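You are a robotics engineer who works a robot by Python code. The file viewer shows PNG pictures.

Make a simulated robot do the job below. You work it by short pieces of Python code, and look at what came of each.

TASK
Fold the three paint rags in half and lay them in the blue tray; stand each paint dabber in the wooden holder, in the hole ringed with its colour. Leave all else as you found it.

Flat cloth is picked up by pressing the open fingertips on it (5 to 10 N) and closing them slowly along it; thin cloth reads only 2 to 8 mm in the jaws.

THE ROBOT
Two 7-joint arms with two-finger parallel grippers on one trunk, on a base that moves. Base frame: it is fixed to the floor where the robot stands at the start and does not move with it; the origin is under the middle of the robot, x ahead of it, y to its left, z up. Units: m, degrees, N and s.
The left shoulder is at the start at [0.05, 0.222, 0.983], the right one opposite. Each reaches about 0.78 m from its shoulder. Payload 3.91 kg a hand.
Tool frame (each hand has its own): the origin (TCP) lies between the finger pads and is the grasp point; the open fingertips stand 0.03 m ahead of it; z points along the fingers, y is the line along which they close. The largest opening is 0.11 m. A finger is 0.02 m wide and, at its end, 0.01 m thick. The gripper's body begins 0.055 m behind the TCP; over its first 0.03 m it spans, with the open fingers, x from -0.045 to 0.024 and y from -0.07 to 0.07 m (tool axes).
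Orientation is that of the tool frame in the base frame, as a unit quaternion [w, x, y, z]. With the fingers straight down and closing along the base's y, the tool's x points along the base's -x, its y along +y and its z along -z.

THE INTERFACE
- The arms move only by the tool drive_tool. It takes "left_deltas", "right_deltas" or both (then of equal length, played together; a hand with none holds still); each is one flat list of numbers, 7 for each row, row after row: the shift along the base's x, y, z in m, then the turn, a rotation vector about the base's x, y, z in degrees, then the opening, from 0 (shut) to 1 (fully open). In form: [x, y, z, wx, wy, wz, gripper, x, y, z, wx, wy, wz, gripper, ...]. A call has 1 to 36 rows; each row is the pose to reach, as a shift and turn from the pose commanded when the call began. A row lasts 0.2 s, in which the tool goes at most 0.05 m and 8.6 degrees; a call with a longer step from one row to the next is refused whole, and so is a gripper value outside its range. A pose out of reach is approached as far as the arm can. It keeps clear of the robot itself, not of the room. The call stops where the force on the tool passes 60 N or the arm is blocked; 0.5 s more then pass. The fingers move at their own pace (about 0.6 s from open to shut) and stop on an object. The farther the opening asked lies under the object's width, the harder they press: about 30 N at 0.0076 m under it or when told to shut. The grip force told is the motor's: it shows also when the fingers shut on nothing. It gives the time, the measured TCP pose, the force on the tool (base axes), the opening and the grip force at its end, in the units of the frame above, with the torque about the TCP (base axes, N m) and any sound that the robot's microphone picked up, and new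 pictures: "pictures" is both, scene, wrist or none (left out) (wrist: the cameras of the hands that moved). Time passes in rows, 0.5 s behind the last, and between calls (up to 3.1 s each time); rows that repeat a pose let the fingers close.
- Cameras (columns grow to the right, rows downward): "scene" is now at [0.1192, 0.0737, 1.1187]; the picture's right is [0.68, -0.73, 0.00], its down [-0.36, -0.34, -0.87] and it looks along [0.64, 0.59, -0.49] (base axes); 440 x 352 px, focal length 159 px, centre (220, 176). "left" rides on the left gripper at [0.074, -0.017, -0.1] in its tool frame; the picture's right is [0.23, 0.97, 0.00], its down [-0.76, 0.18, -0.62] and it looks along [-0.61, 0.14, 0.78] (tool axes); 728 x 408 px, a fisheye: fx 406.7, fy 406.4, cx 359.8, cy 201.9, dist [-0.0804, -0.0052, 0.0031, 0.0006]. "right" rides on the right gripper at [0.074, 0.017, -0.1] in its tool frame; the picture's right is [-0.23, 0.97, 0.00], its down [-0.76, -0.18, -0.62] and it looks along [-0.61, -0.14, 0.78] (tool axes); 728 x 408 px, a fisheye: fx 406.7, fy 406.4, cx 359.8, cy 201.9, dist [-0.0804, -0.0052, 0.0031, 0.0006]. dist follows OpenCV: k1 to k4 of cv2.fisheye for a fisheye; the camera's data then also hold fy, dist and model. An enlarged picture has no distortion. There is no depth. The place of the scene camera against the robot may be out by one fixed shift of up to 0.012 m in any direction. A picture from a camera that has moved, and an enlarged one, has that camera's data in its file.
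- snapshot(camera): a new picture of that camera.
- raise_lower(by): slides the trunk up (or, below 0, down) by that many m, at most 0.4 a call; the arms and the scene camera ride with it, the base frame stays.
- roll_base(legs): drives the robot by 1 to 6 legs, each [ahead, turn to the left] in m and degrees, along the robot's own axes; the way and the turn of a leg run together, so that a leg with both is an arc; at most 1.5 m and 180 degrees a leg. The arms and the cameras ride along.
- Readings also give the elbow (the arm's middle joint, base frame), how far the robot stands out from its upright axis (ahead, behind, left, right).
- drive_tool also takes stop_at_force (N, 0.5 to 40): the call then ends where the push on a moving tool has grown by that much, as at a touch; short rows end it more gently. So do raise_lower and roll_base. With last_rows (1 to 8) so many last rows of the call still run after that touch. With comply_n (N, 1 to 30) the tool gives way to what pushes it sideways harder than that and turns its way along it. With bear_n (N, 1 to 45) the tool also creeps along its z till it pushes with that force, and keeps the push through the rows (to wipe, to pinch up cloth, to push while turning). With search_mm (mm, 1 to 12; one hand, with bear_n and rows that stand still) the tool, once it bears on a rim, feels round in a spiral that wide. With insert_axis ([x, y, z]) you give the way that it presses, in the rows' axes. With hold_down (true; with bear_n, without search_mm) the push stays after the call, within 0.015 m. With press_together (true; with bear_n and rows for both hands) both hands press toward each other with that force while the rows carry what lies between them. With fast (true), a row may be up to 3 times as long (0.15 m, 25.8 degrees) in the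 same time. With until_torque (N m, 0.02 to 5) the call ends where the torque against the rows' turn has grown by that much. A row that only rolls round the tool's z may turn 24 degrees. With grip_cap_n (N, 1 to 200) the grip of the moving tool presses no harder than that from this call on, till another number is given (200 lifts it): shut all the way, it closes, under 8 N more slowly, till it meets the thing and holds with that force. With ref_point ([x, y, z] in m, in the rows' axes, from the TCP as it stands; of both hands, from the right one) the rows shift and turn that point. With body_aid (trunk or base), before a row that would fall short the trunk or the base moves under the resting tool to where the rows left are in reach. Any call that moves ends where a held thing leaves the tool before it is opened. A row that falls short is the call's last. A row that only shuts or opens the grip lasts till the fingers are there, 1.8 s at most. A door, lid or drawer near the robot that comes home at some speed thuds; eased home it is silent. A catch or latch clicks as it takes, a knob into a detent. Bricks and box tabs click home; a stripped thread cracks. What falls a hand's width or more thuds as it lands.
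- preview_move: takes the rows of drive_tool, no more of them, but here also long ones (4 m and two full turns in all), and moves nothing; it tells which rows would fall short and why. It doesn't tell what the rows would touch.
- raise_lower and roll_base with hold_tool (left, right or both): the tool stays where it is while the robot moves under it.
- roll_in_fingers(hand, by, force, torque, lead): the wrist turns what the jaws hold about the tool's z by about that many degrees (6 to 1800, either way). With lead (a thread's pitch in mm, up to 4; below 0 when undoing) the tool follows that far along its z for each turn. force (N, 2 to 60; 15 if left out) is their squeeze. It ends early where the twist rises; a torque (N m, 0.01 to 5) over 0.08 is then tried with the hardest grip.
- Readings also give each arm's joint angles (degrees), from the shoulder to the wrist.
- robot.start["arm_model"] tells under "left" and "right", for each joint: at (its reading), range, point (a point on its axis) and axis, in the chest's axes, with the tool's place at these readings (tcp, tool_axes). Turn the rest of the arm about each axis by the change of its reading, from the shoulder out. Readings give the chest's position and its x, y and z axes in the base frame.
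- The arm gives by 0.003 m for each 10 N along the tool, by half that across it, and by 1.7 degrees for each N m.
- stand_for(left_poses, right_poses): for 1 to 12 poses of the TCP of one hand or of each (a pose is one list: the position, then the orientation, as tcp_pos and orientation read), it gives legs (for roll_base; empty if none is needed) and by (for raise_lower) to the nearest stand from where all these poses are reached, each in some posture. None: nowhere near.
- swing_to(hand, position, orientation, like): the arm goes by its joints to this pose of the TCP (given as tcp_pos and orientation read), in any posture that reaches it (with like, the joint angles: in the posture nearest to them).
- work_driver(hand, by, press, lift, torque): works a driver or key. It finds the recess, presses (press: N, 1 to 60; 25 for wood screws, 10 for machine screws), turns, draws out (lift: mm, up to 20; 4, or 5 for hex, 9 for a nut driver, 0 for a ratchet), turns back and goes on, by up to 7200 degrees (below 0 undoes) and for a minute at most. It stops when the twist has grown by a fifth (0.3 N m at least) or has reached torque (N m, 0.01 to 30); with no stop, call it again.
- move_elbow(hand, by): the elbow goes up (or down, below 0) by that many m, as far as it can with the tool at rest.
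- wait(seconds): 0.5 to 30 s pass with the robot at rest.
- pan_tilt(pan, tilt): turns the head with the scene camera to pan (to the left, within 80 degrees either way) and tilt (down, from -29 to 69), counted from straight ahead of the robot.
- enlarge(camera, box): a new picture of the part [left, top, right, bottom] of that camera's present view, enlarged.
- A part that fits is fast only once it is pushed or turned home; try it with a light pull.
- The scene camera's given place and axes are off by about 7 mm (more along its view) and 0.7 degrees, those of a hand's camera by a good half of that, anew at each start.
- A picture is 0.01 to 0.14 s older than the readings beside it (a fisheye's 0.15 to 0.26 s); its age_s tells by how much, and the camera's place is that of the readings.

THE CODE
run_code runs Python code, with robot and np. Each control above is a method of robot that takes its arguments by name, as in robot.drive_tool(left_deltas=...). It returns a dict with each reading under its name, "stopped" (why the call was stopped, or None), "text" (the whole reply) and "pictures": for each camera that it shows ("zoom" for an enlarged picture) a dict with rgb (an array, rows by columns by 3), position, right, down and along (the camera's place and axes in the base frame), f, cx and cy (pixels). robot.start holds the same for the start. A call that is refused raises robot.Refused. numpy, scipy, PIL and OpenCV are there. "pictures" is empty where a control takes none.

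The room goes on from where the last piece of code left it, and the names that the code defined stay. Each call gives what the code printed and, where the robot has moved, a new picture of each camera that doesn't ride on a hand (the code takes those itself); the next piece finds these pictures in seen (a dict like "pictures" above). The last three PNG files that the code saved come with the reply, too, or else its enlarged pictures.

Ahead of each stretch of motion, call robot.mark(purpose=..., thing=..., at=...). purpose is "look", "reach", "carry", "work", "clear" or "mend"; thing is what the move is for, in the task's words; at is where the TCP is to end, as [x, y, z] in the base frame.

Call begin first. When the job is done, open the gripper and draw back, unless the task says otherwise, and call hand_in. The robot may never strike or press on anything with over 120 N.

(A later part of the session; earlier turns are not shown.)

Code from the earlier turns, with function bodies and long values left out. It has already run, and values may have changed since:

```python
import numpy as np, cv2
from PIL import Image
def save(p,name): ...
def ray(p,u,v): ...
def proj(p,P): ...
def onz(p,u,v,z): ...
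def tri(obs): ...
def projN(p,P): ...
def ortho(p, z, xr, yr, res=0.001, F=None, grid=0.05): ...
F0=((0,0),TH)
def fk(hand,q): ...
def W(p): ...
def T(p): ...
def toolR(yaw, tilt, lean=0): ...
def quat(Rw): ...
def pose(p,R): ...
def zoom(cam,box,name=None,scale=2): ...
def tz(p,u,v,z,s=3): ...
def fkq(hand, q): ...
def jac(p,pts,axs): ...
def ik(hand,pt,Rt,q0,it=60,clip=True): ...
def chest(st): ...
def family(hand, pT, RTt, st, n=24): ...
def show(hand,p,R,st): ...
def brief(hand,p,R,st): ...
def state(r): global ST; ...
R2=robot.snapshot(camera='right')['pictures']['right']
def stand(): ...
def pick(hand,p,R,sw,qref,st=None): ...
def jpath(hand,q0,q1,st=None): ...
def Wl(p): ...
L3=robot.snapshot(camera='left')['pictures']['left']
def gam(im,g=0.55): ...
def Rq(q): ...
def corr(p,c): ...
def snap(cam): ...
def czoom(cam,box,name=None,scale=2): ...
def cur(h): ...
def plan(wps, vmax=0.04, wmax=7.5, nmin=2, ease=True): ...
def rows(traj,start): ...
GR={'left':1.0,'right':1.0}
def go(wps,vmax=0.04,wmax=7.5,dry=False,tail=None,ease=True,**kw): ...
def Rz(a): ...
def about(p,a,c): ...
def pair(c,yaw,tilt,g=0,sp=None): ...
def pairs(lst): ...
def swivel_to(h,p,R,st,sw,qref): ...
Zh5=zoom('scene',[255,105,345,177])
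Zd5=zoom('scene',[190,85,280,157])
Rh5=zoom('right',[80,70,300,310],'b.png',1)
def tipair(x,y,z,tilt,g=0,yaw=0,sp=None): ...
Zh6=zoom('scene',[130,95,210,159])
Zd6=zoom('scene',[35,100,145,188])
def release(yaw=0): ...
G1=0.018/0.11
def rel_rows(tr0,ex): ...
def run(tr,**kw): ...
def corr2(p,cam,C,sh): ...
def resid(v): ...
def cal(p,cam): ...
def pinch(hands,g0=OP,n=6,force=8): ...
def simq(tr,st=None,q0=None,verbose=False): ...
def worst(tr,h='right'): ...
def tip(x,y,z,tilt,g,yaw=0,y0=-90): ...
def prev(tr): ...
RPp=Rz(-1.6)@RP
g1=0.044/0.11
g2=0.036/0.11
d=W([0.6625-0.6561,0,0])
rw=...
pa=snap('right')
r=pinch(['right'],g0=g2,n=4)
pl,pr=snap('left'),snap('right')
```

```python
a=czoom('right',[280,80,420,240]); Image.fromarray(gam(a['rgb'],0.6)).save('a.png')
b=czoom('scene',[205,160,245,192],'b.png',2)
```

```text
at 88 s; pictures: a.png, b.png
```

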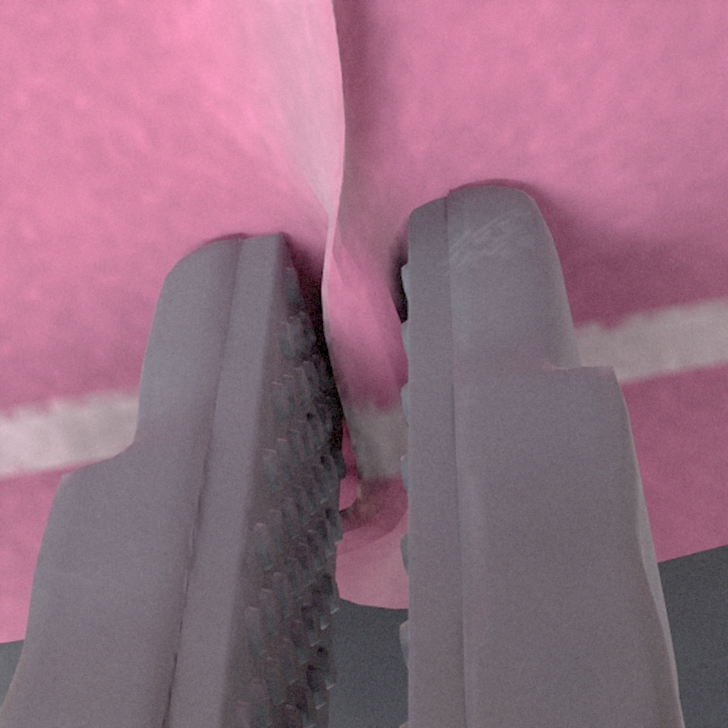

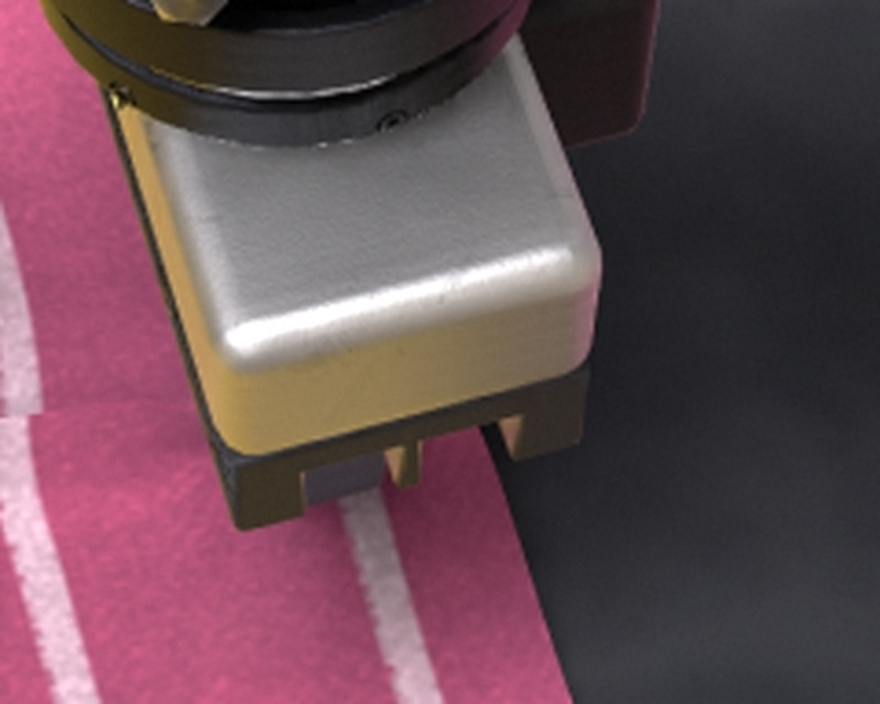

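```python
SP=0.190
wp=pairs([pair([0.668,0.043,0.83],-3,2),tipair(0.705,0.046,0.875,18,0,-3),tipair(0.79,0.04,0.928,32,0,-2)])
tr=go(wp,vmax=0.025,wmax=6,dry=True); simq(tr)
robot.mark(purpose='work',thing='pink paint rag',at=Wl(wp['left'][-1][0]))
r=go(wp,vmax=0.025,wmax=6)
pl,pr=snap('left'),snap('right')
Image.fromarray(np.vstack([pr['rgb'],pl['rgb']])).save('c.png')
czoom('scene',[120,80,270,200],'a.png',3)
```

```text
9 rows every row is in reach
left end q [  37.   53.  -46.  133.   34. -103.  -13.] E [0.649 0.415 1.036] Emin [0.607 0.415 0.993] margin 6 err 0.0000
right end q [  67.    9.  -77.   97. -140.   85.  -30.] E [ 0.51  -0.286  1.067] Emin [ 0.478 -0.294  1.008] margin 21 err 0.0000
t 90.4 stopped None | base T [0.3106 0.0744] -23.0 chest [0.3107 0.0708 1.1807] snd []
  left tcp [0.7777 0.1357 0.9528] F [-0.8 -2.7  0.6] gap 0.0022 28.6 elb [0.65  0.416 1.036] q [36.9, 52.9, -46.3, 133.4, 33.6, -102.5, -12.9]
  right tcp [ 0.771  -0.0545  0.9506] F [0.4 1.8 0. ] gap 0.0029 5.2 elb [ 0.51  -0.287  1.066] q [66.5, 9.2, -77.3, 96.5, -140.2, 84.6, -30.0]
at 91 s; pictures: scene, c.png, a.png
```

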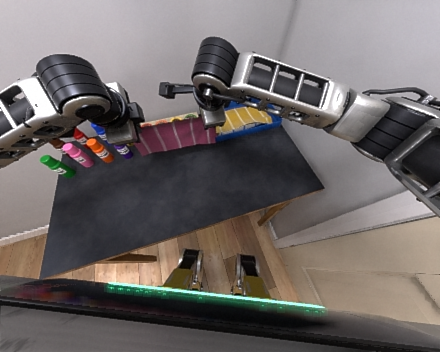

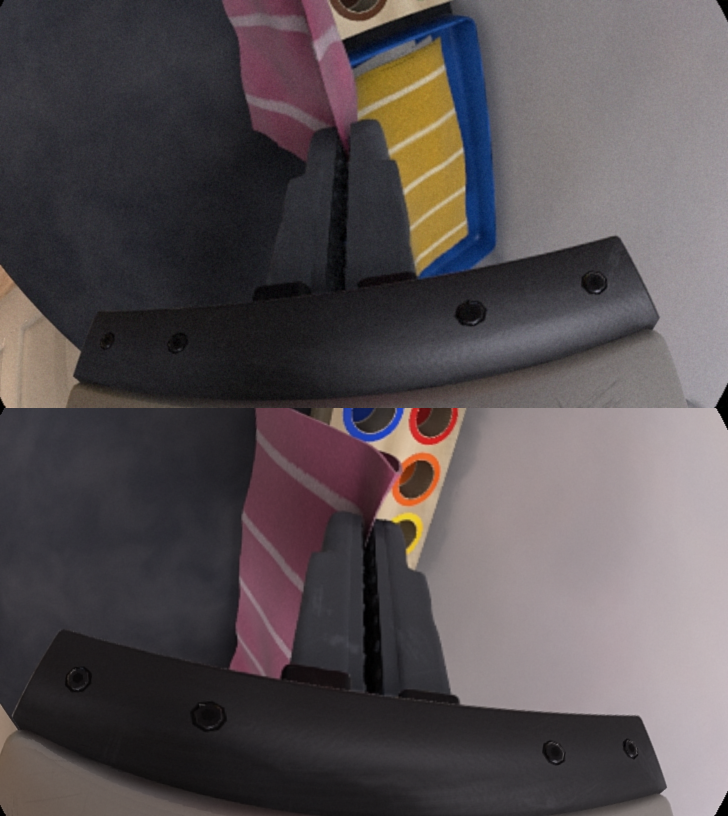

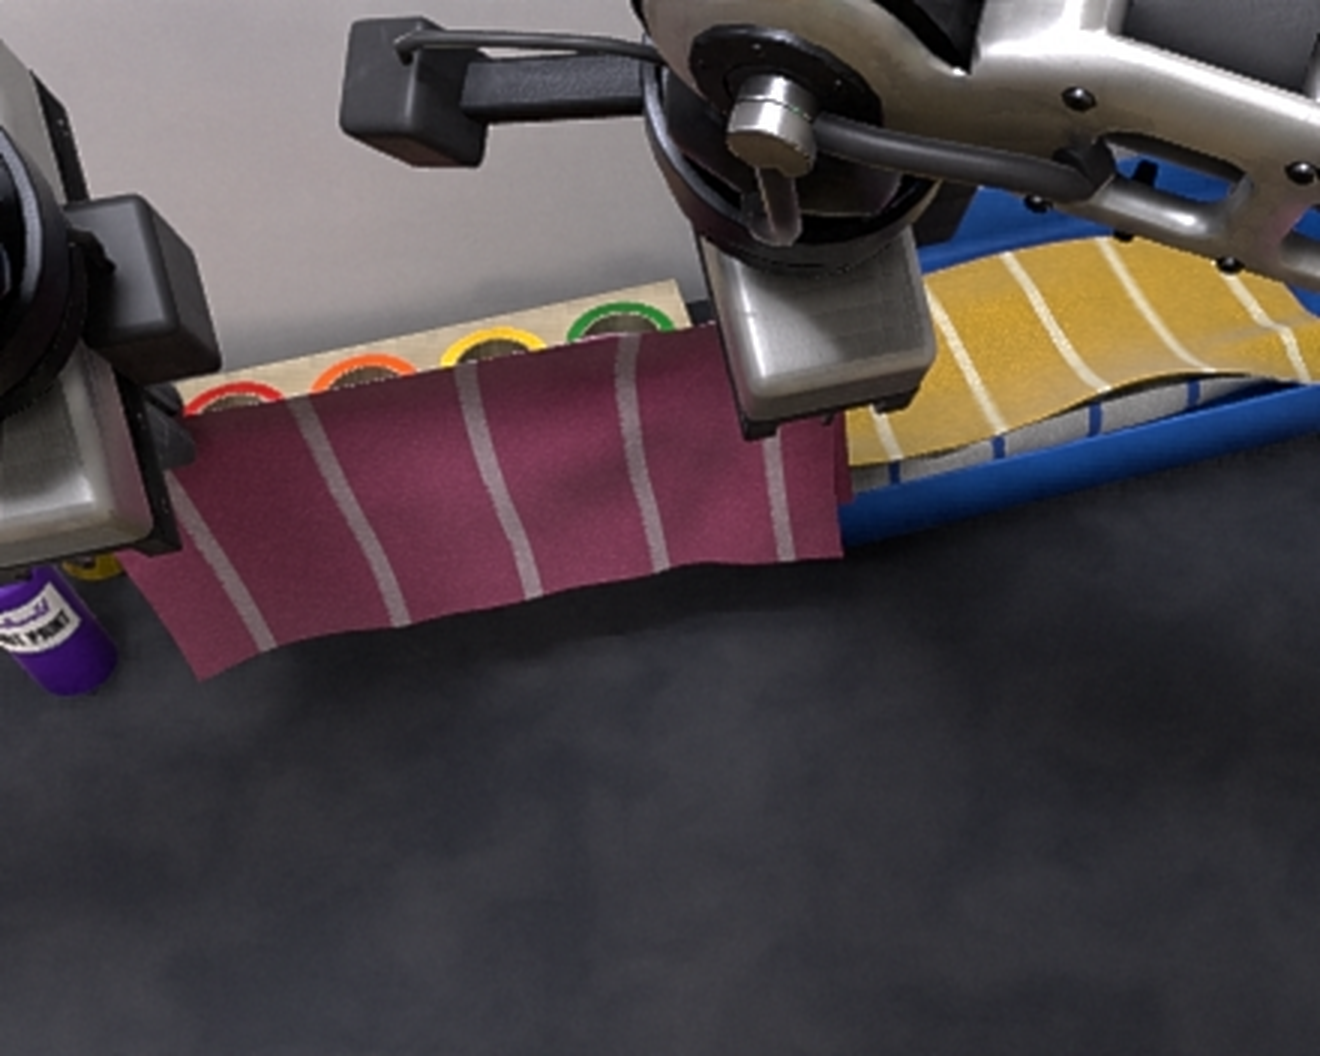

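```python
YT=-0.222
wp=pairs([tipair(0.92,-0.04,0.945,39),tipair(0.957,-0.14,0.943,44),tipair(0.961,-0.213,0.93,49),tipair(0.962,YT,0.888,52)])
tr=go(wp,vmax=0.03,wmax=6,dry=True); q=simq(tr); print(worst(tr))
robot.mark(purpose='carry',thing='pink paint rag',at=Wl(wp['left'][-1][0]))
r=go(wp,vmax=0.028,wmax=6)
Image.fromarray(np.vstack([snap('right')['rgb'],snap('left')['rgb']])).save('c.png')
czoom('scene',[180,70,310,174],'a.png',2)
```

```text
14 rows every row is in reach
left end q [ 60.   1. -66.  55.   2. -75. -12.] E [0.679 0.14  1.038] Emin [0.655 0.14  1.034] margin 13 err 0.0000
right end q [  66.   12.  -65.   38. -119.   31.  -90.] E [ 0.504 -0.299  1.069] Emin [ 0.504 -0.309  1.069] margin 24 err 0.0000
[(0.435, -0.296), (0.458, -0.291), (0.479, -0.286), (0.496, -0.283), (0.51, -0.282), (0.521, -0.284), (0.531, -0.287), (0.54, -0.291), (0.546, -0.298), (0.55, -0.309), (0.556, -0.316), (0.559, -0.319), (0.564, -0.314), (0.567, -0.309)]
t 95.2 stopped None | base T [0.3106 0.0744] -23.0 chest [0.3107 0.0706 1.1807] snd []
  left tcp [ 0.9385 -0.1274  0.9066] F [-0.6 -2.8  1.2] gap 0.0022 28.8 elb [0.678 0.138 1.037] q [59.5, 0.5, -64.9, 54.5, 1.5, -74.8, -12.2]
  right tcp [ 0.937  -0.3174  0.906 ] F [ 1.   0.1 -0.7] gap 0.0029 5.0 elb [ 0.504 -0.301  1.071] q [66.6, 12.1, -67.3, 38.5, -118.4, 30.6, -88.9]
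at 96 s; pictures: scene, c.png, a.png
```

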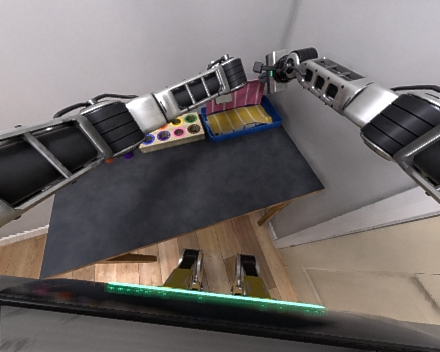

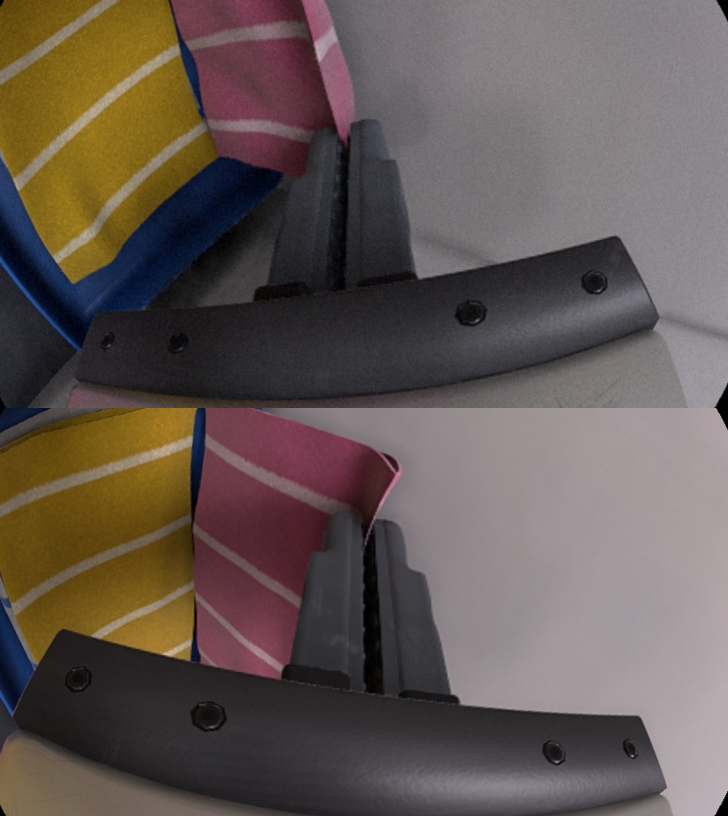

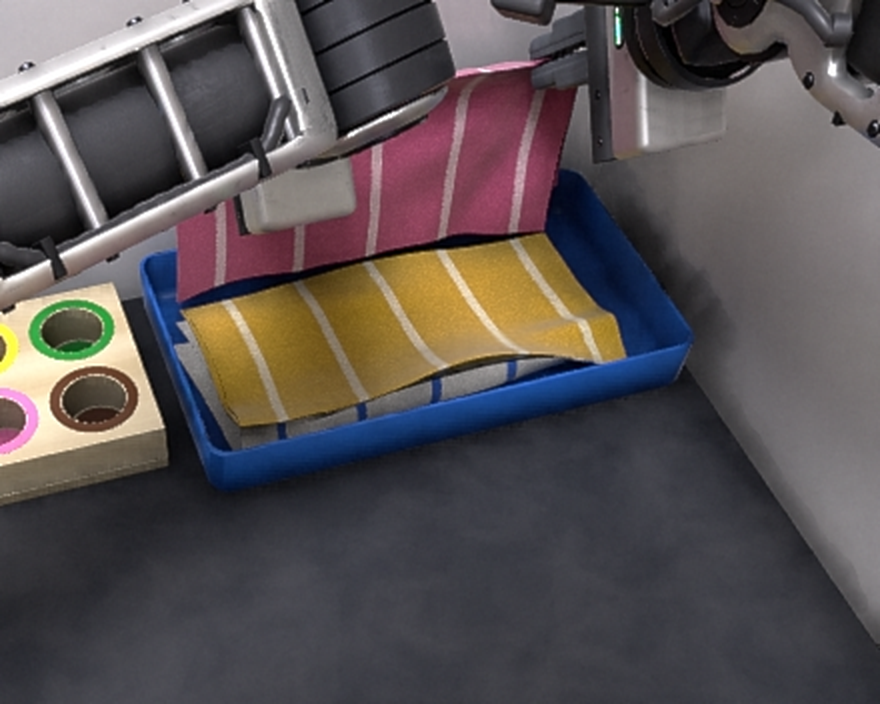

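```python
lay=pairs([tipair(0.958,YT,0.870,51),tipair(0.938,YT,0.850,46),tipair(0.904,YT,0.823,36),tipair(0.859,YT,0.796,22)])
tr=go(lay,vmax=0.016,wmax=4,dry=True); simq(tr); print(worst(tr))
robot.mark(purpose='carry',thing='pink paint rag',at=Wl(lay['left'][-1][0]))
r=go(lay,vmax=0.016,wmax=4)
Image.fromarray(np.vstack([snap('right')['rgb'],snap('left')['rgb']])).save('c.png')
czoom('scene',[180,70,310,174],'a.png',2)
```

```text
10 rows every row is in reach
left end q [ 53.  -2. -57.  55.  21. -83. -21.] E [0.657 0.136 1.009] Emin [0.657 0.136 1.009] margin 21 err 0.0000
right end q [  65.   14.  -72.   41. -115.   57.  -88.] E [ 0.495 -0.309  1.063] Emin [ 0.492 -0.311  1.06 ] margin 33 err 0.0000
[(0.569, -0.307), (0.57, -0.303), (0.565, -0.312), (0.563, -0.316), (0.562, -0.318), (0.561, -0.32), (0.561, -0.32), (0.561, -0.319), (0.562, -0.317), (0.563, -0.316)]
t 99.1 stopped None | base T [0.3106 0.0744] -23.0 chest [0.3107 0.0708 1.1812] snd []
  left tcp [ 0.8477 -0.1268  0.8241] F [-0.4 -1.3  0.7] gap 0.0022 28.8 elb [0.658 0.137 1.011] q [53.0, -1.3, -58.3, 55.5, 21.5, -82.7, -20.5]
  right tcp [ 0.8482 -0.3166  0.8239] F [1.1 0.8 0.6] gap 0.0029 5.0 elb [ 0.496 -0.308  1.065] q [65.5, 13.9, -73.0, 40.2, -114.2, 56.7, -87.9]
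at 99 s; pictures: scene, c.png, a.png
```

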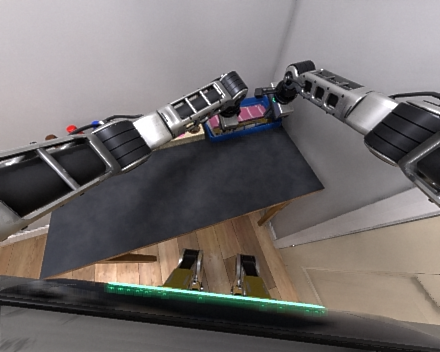

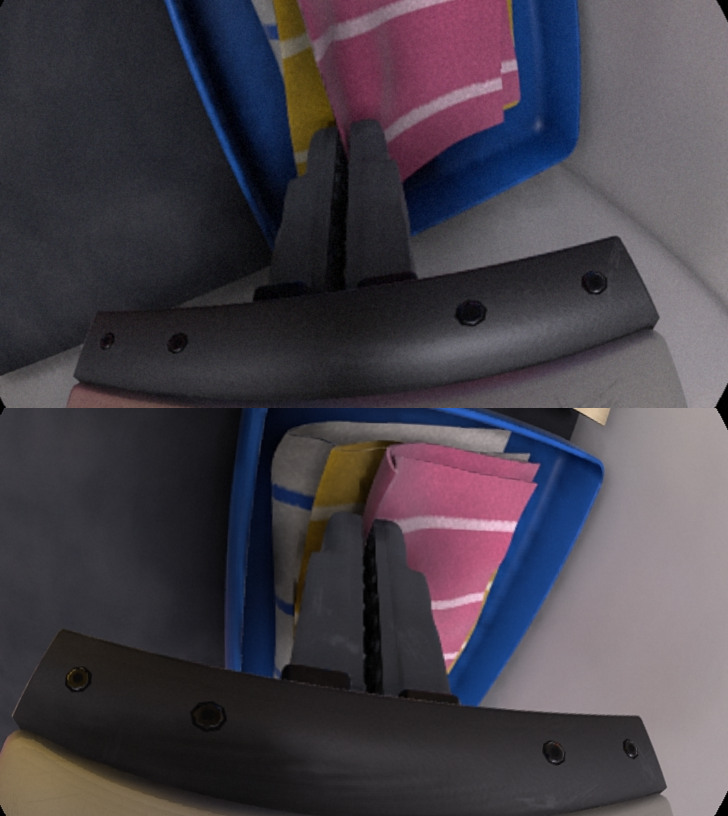

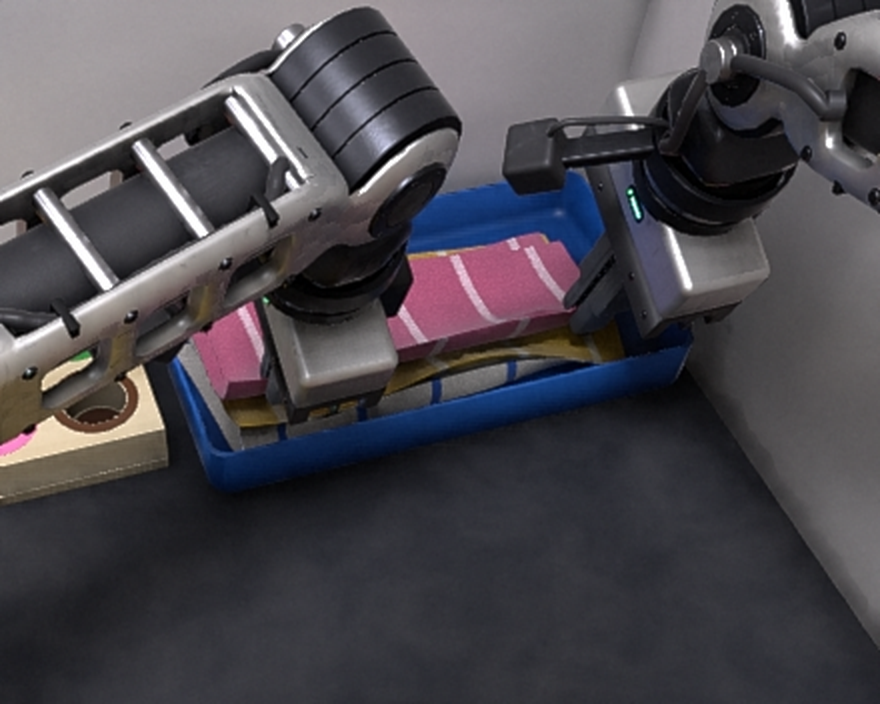

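```python
HV=[cal(Zh5,'scene'),cal(Zh6,'scene'),cal(Rh5,'right')]
ims=[ortho(p,0.795,(0.83,1.0),(-0.08,0.22),res=0.00025,F=F0,grid=0.01) for p in HV]
Image.fromarray(np.vstack(ims)).resize((900,1530)).save('a.png')
DV=[cal(Zd5,'scene'),cal(Zd6,'scene'),cal(R2,'right'),cal(L3,'left')]
ims=[ortho(p,0.856,(0.80,1.0),(0.18,0.48),res=0.0004,F=F0,grid=0.01) for p in DV]
Image.fromarray(np.vstack([np.hstack(ims[:2]),np.hstack(ims[2:])])).save('b.png')
```

```text
at 99 s; pictures: a.png, b.png
```

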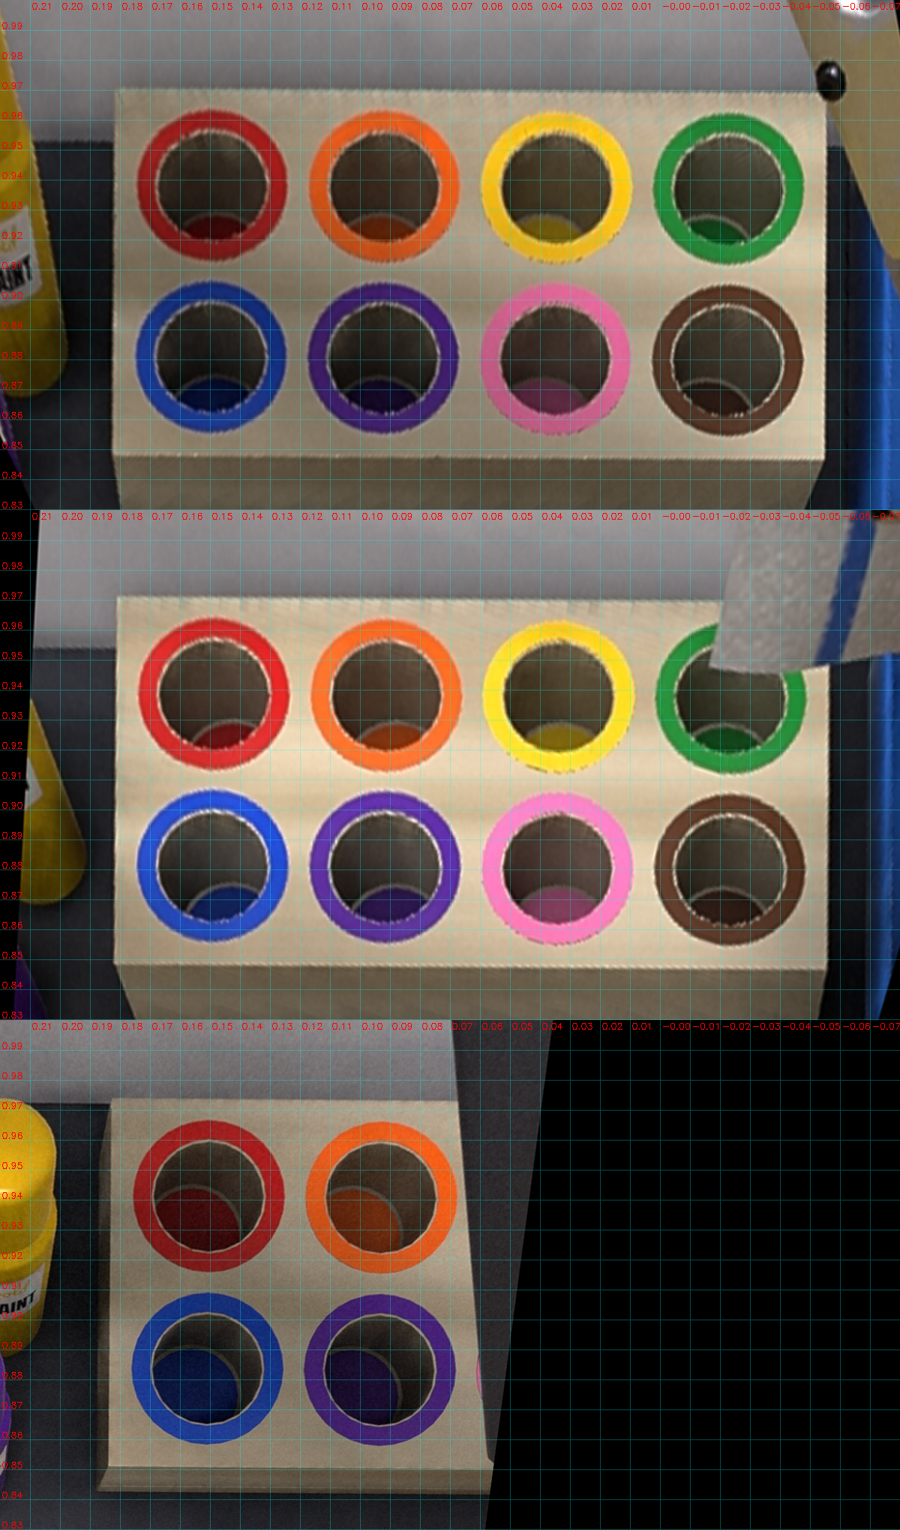

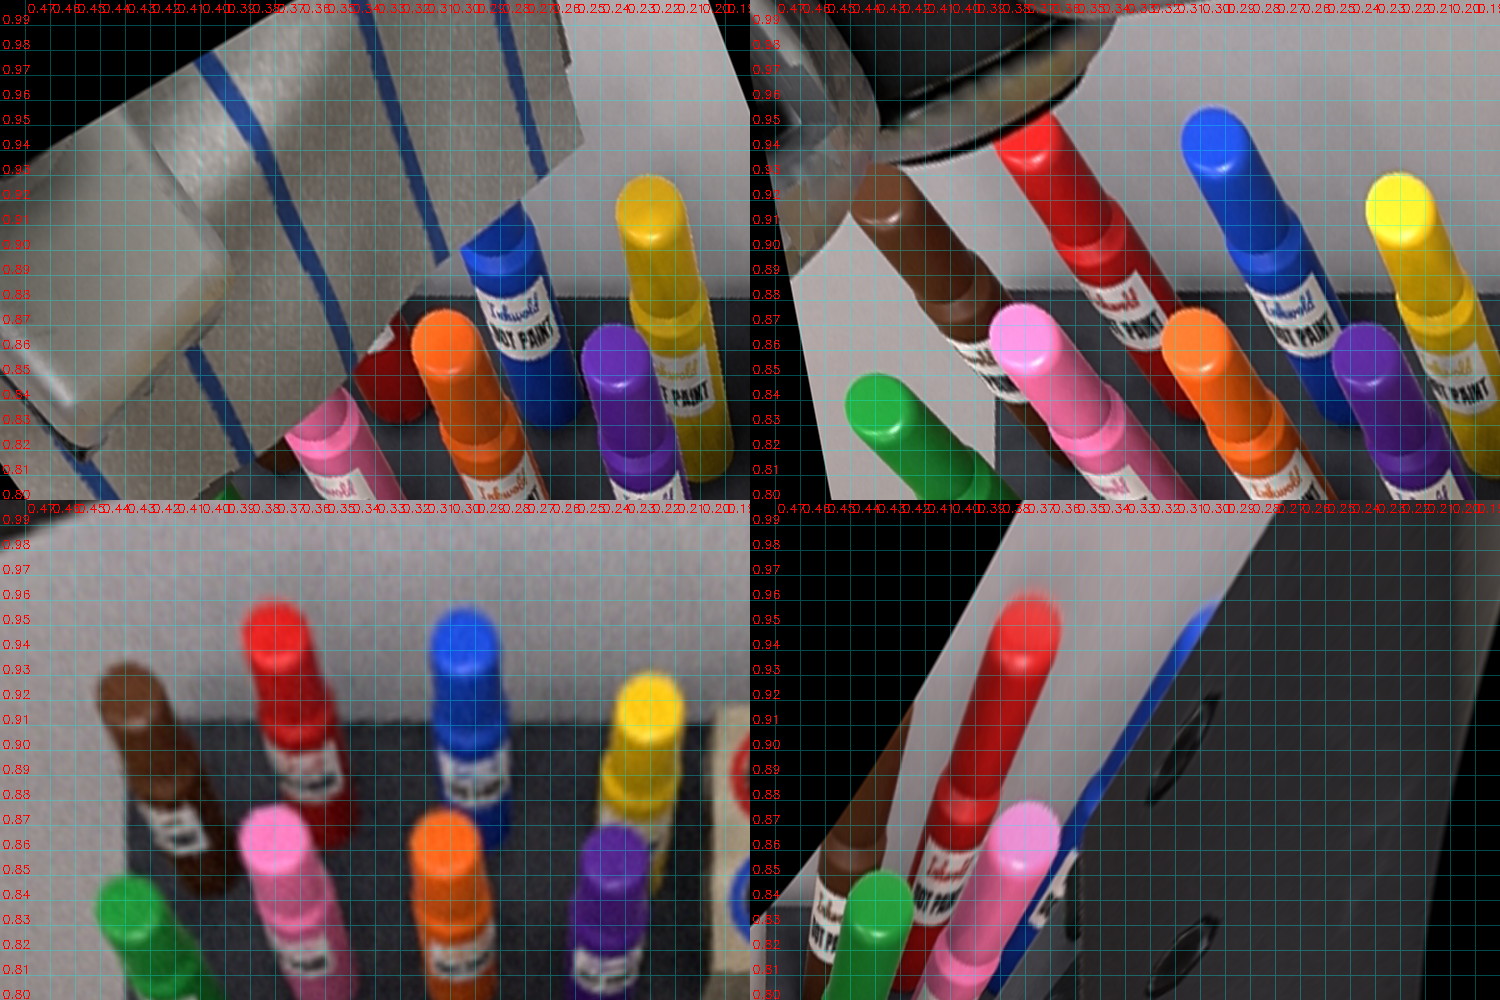

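```python
HOLE={'red':(0.9421,0.1496),'orange':(0.942,0.0915),'yellow':(0.9415,0.034),'green':(0.941,-0.024),'blue':(0.8847,0.150),'purple':(0.8844,0.092),'pink':(0.884,0.034),'brown':(0.8837,-0.0237)}
DAB={'green':(0.8384,0.429),'brown':(0.922,0.4275),'pink':(0.866,0.371),'red':(0.946,0.369),'orange':(0.8636,0.3024),'blue':(0.944,0.2944),'purple':(0.8576,0.2345),'yellow':(0.917,0.2204)}
def circ(im,p,c,z,r,col=(0,255,255),s=1):
    a=np.linspace(0,2*np.pi,60); P=np.array([W([c[0]+r*np.cos(t),c[1]+r*np.sin(t),z]) for t in a]); u,v=projN(p,P)
    cv2.polylines(im,[np.round(np.c_[u*s-.5,v*s-.5]*8).astype(np.int32)],True,col,1,cv2.LINE_AA,3)
def dabover(p,s=3,names=None,src=None,z0=0.76):
    im=cv2.resize(np.ascontiguousarray(p['rgb']),None,fx=s,fy=s,interpolation=cv2.INTER_CUBIC)
    for n,c in (src or DAB).items():
        if names and n not in names: continue
        for z,r in ((z0+0.001,0.0155),(z0+0.066,0.0155),(z0+0.070,0.0133),(z0+0.095,0.0133)): circ(im,p,c,z,r,s=s)
    return im
Image.fromarray(dabover(cal(Zd6,'scene'))).save('a.png')
Image.fromarray(dabover(cal(Rh5,'right'),2,['purple','yellow'])).crop((300,100,1300,800)).save('b.png')
TD=25; GO=0.044/0.11
def dtip(x,y,z,g,tilt=TD): return tip(x,y,z,tilt,g,0,0)
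p={h:cur(h) for h in('left','right')}
wl=[tip(0.853,-0.127,0.822,21,G1),tip(0.85,-0.095,0.862,20,0.3),tip(0.875,0.02,0.89,22,GO,0,-55),tip(0.905,0.15,0.895,24,GO,0,-15),dtip(0.920,0.2204,0.882,GO)]
wr=[tip(0.855,-0.317,0.822,19,G1),tip(0.858,-0.295,0.858,14,0.3),tip(0.845,-0.22,0.868,8,0.6),tip(0.77,-0.11,0.868,2,0.9),tip(0.68,-0.04,0.865,0,1.0)]
tr=plan({'left':[(p['left'][0],p['left'][1],G1)]+wl,'right':[(p['right'][0],p['right'][1],G1)]+wr},0.035,7)
for h in tr: tr[h]=[(p[h][0],p[h][1],G1)]+tr[h]
q=simq(tr); print(worst(tr)); prev(tr)
```

```text
left end q [ 22.  36.  -7. 103.  26. -97.  33.] E [0.611 0.371 0.963] Emin [0.611 0.137 0.963] margin 11 err 0.0000
right end q [  65.    7.  -80.   92. -114.   97.  -32.] E [ 0.513 -0.274  1.06 ] Emin [ 0.496 -0.313  1.06 ] margin 18 err 0.0000
[(0.564, -0.315), (0.56, -0.32), (0.562, -0.312), (0.564, -0.3), (0.563, -0.296), (0.562, -0.291), (0.56, -0.286), (0.558, -0.281), (0.556, -0.276), (0.55, -0.276), (0.541, -0.277), (0.529, -0.279), (0.517, -0.281), (0.504, -0.281), (0.487, -0.283), (0.465, -0.285), (0.446, -0.285), (0.437, -0.284)]
18 rows every row is in reach
at 99 s; pictures: scene, a.png, b.png
```

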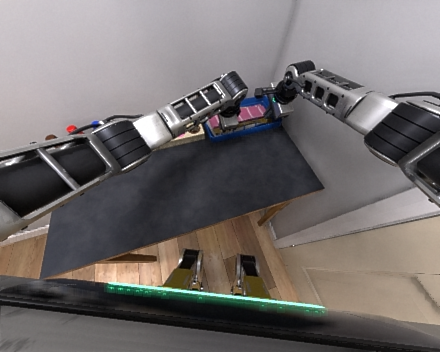

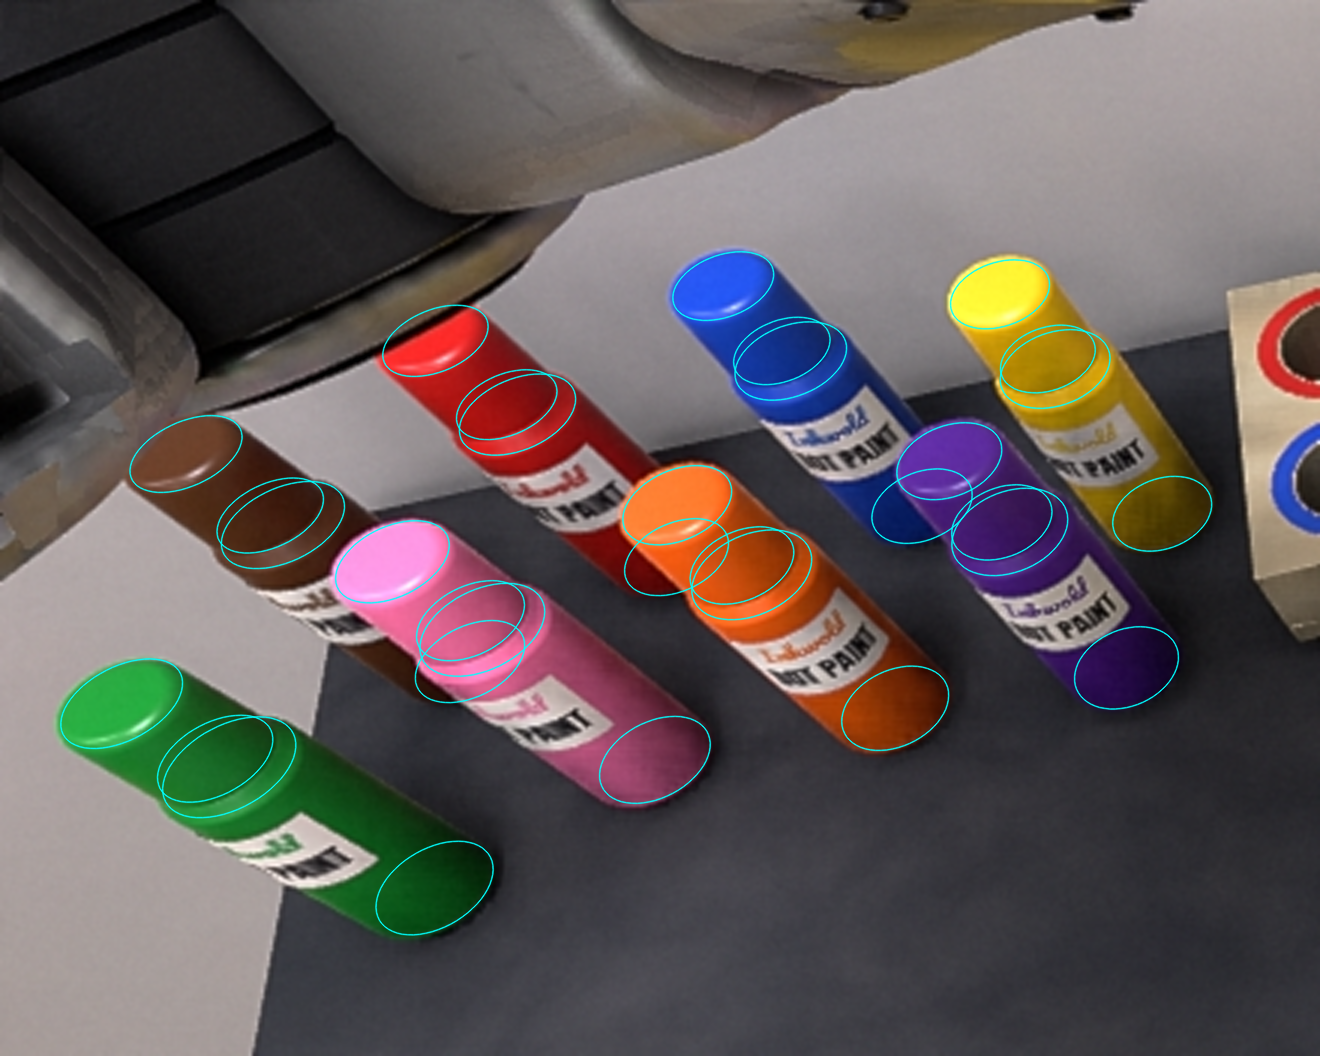

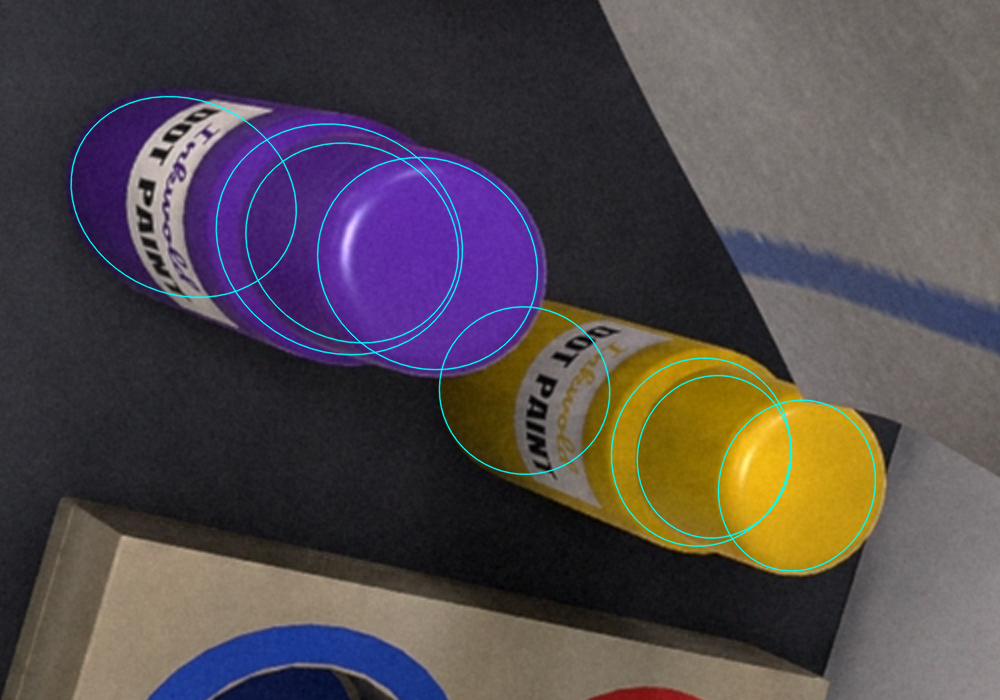

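```python
robot.mark(purpose='reach',thing='yellow paint dabber',at=Wl(wl[-1][0]))
r=run(tr)
pl,pr=snap('left'),snap('right')
Image.fromarray(np.vstack([pr['rgb'],pl['rgb']])).save('c.png')
czoom('scene',[190,85,295,169],'a.png',3)
```

```text
t 103.4 stopped None | base T [0.3106 0.0744] -23.0 chest [0.3106 0.0708 1.1811] snd []
  left tcp [0.907  0.2208 0.9089] F [ 0.  -0.9  1.2] gap 0.0431 0.1 elb [0.61  0.37  0.961] q [21.4, 35.4, -6.4, 102.8, 25.7, -96.9, 33.1]
  right tcp [ 0.68   -0.0403  0.8944] F [ 0.4 -0.8  0.2] gap 0.1085 0.1 elb [ 0.511 -0.272  1.054] q [63.9, 6.5, -78.9, 91.8, -116.2, 97.9, -32.2]
at 103 s; pictures: scene, c.png, a.png
```

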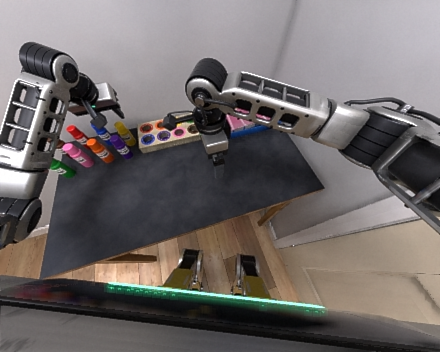

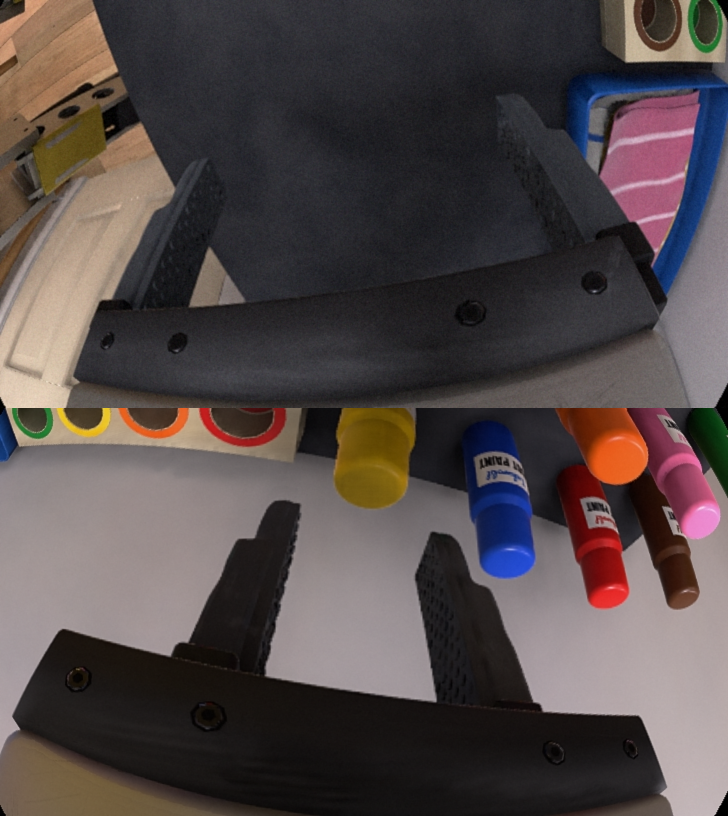

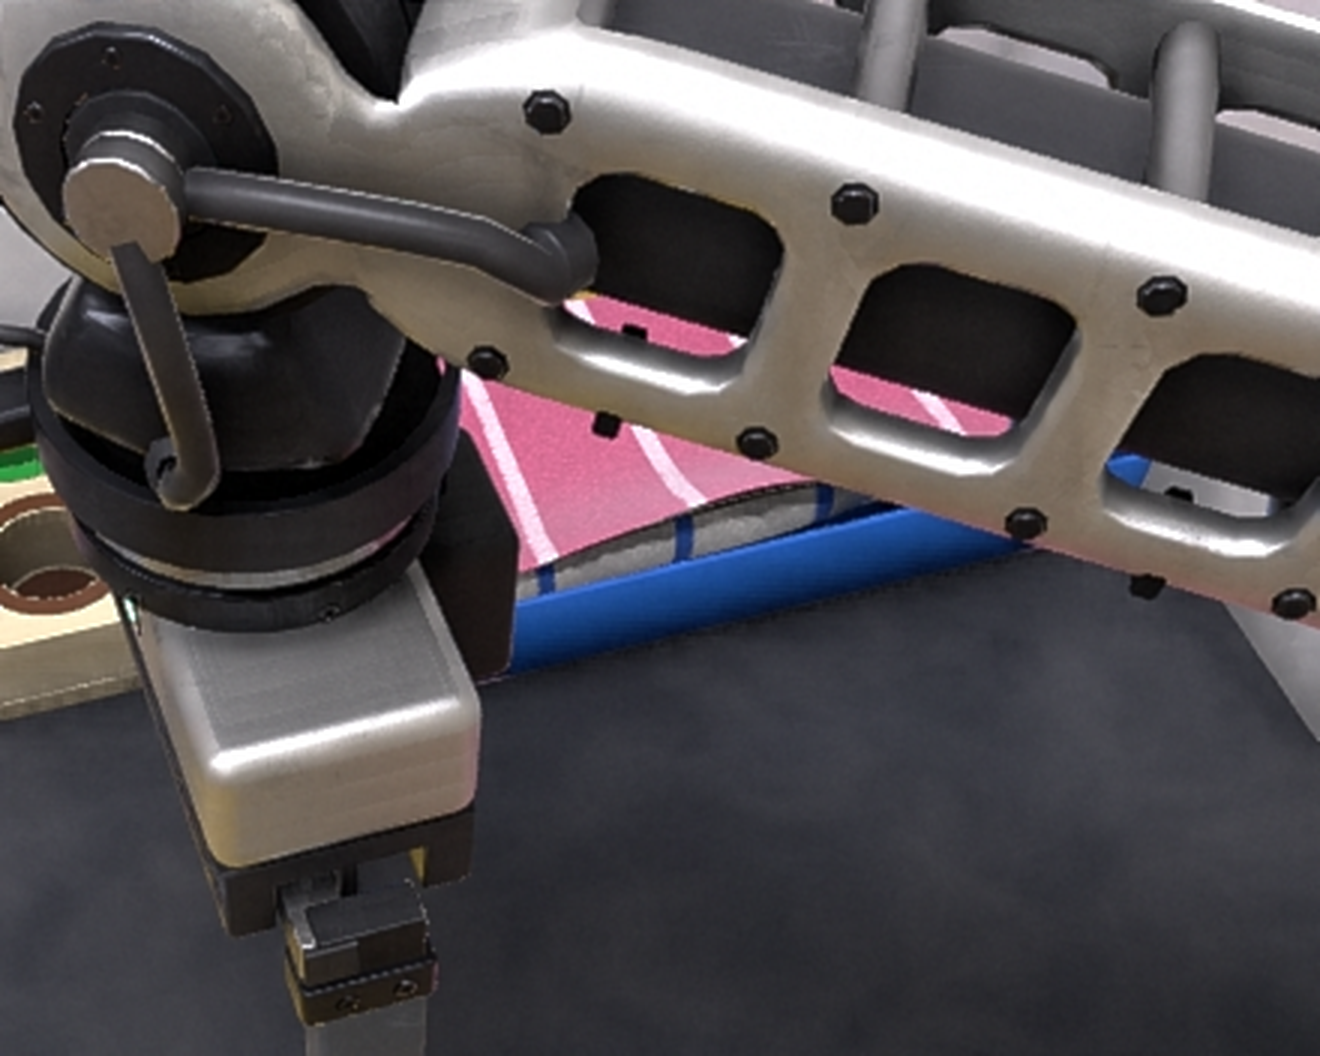

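```python
RB,RC=0.0165,0.014
def dabover(p,s=3,names=None,src=None,z0=0.76):
    im=cv2.resize(np.ascontiguousarray(p['rgb']),None,fx=s,fy=s,interpolation=cv2.INTER_CUBIC)
    for n,c in (src or DAB).items():
        if names and n not in names: continue
        for z,r in ((z0+0.002,RB),(z0+0.063,RB),(z0+0.094,RC)): circ(im,p,c,z,r,s=s)
    return im
def holeover(im,p,s,names=None):
    for n,c in HOLE.items():
        if names and n not in names: continue
        circ(im,p,c,ZH,0.025,(255,255,255),s); circ(im,p,c,ZH,0.0185,(255,255,255),s)
    return im
ZH=0.7915
La8=zoom('left',[320,0,560,200]); Lb8=zoom('left',[520,0,728,208]); Lc8=zoom('left',[0,0,310,100]); Sd8=zoom('scene',[45,105,145,185]); Sh8=zoom('scene',[130,105,200,161]); Rh8=zoom('right',[595,0,728,100])
Image.fromarray(np.hstack([dabover(cal(La8,'left'),1),dabover(cal(Lb8,'left'),1)])).save('a.png')
pc=cal(Lc8,'left'); pr8=cal(Rh8,'right')
Image.fromarray(np.hstack([holeover(np.ascontiguousarray(pc['rgb']).copy(),pc,1),holeover(np.ascontiguousarray(pr8['rgb']).copy(),pr8,1)])).save('b.png')
Image.fromarray(dabover(cal(Sd8,'scene'))).save('c.png')
```

```text
at 103 s; pictures: a.png, b.png, c.png
```

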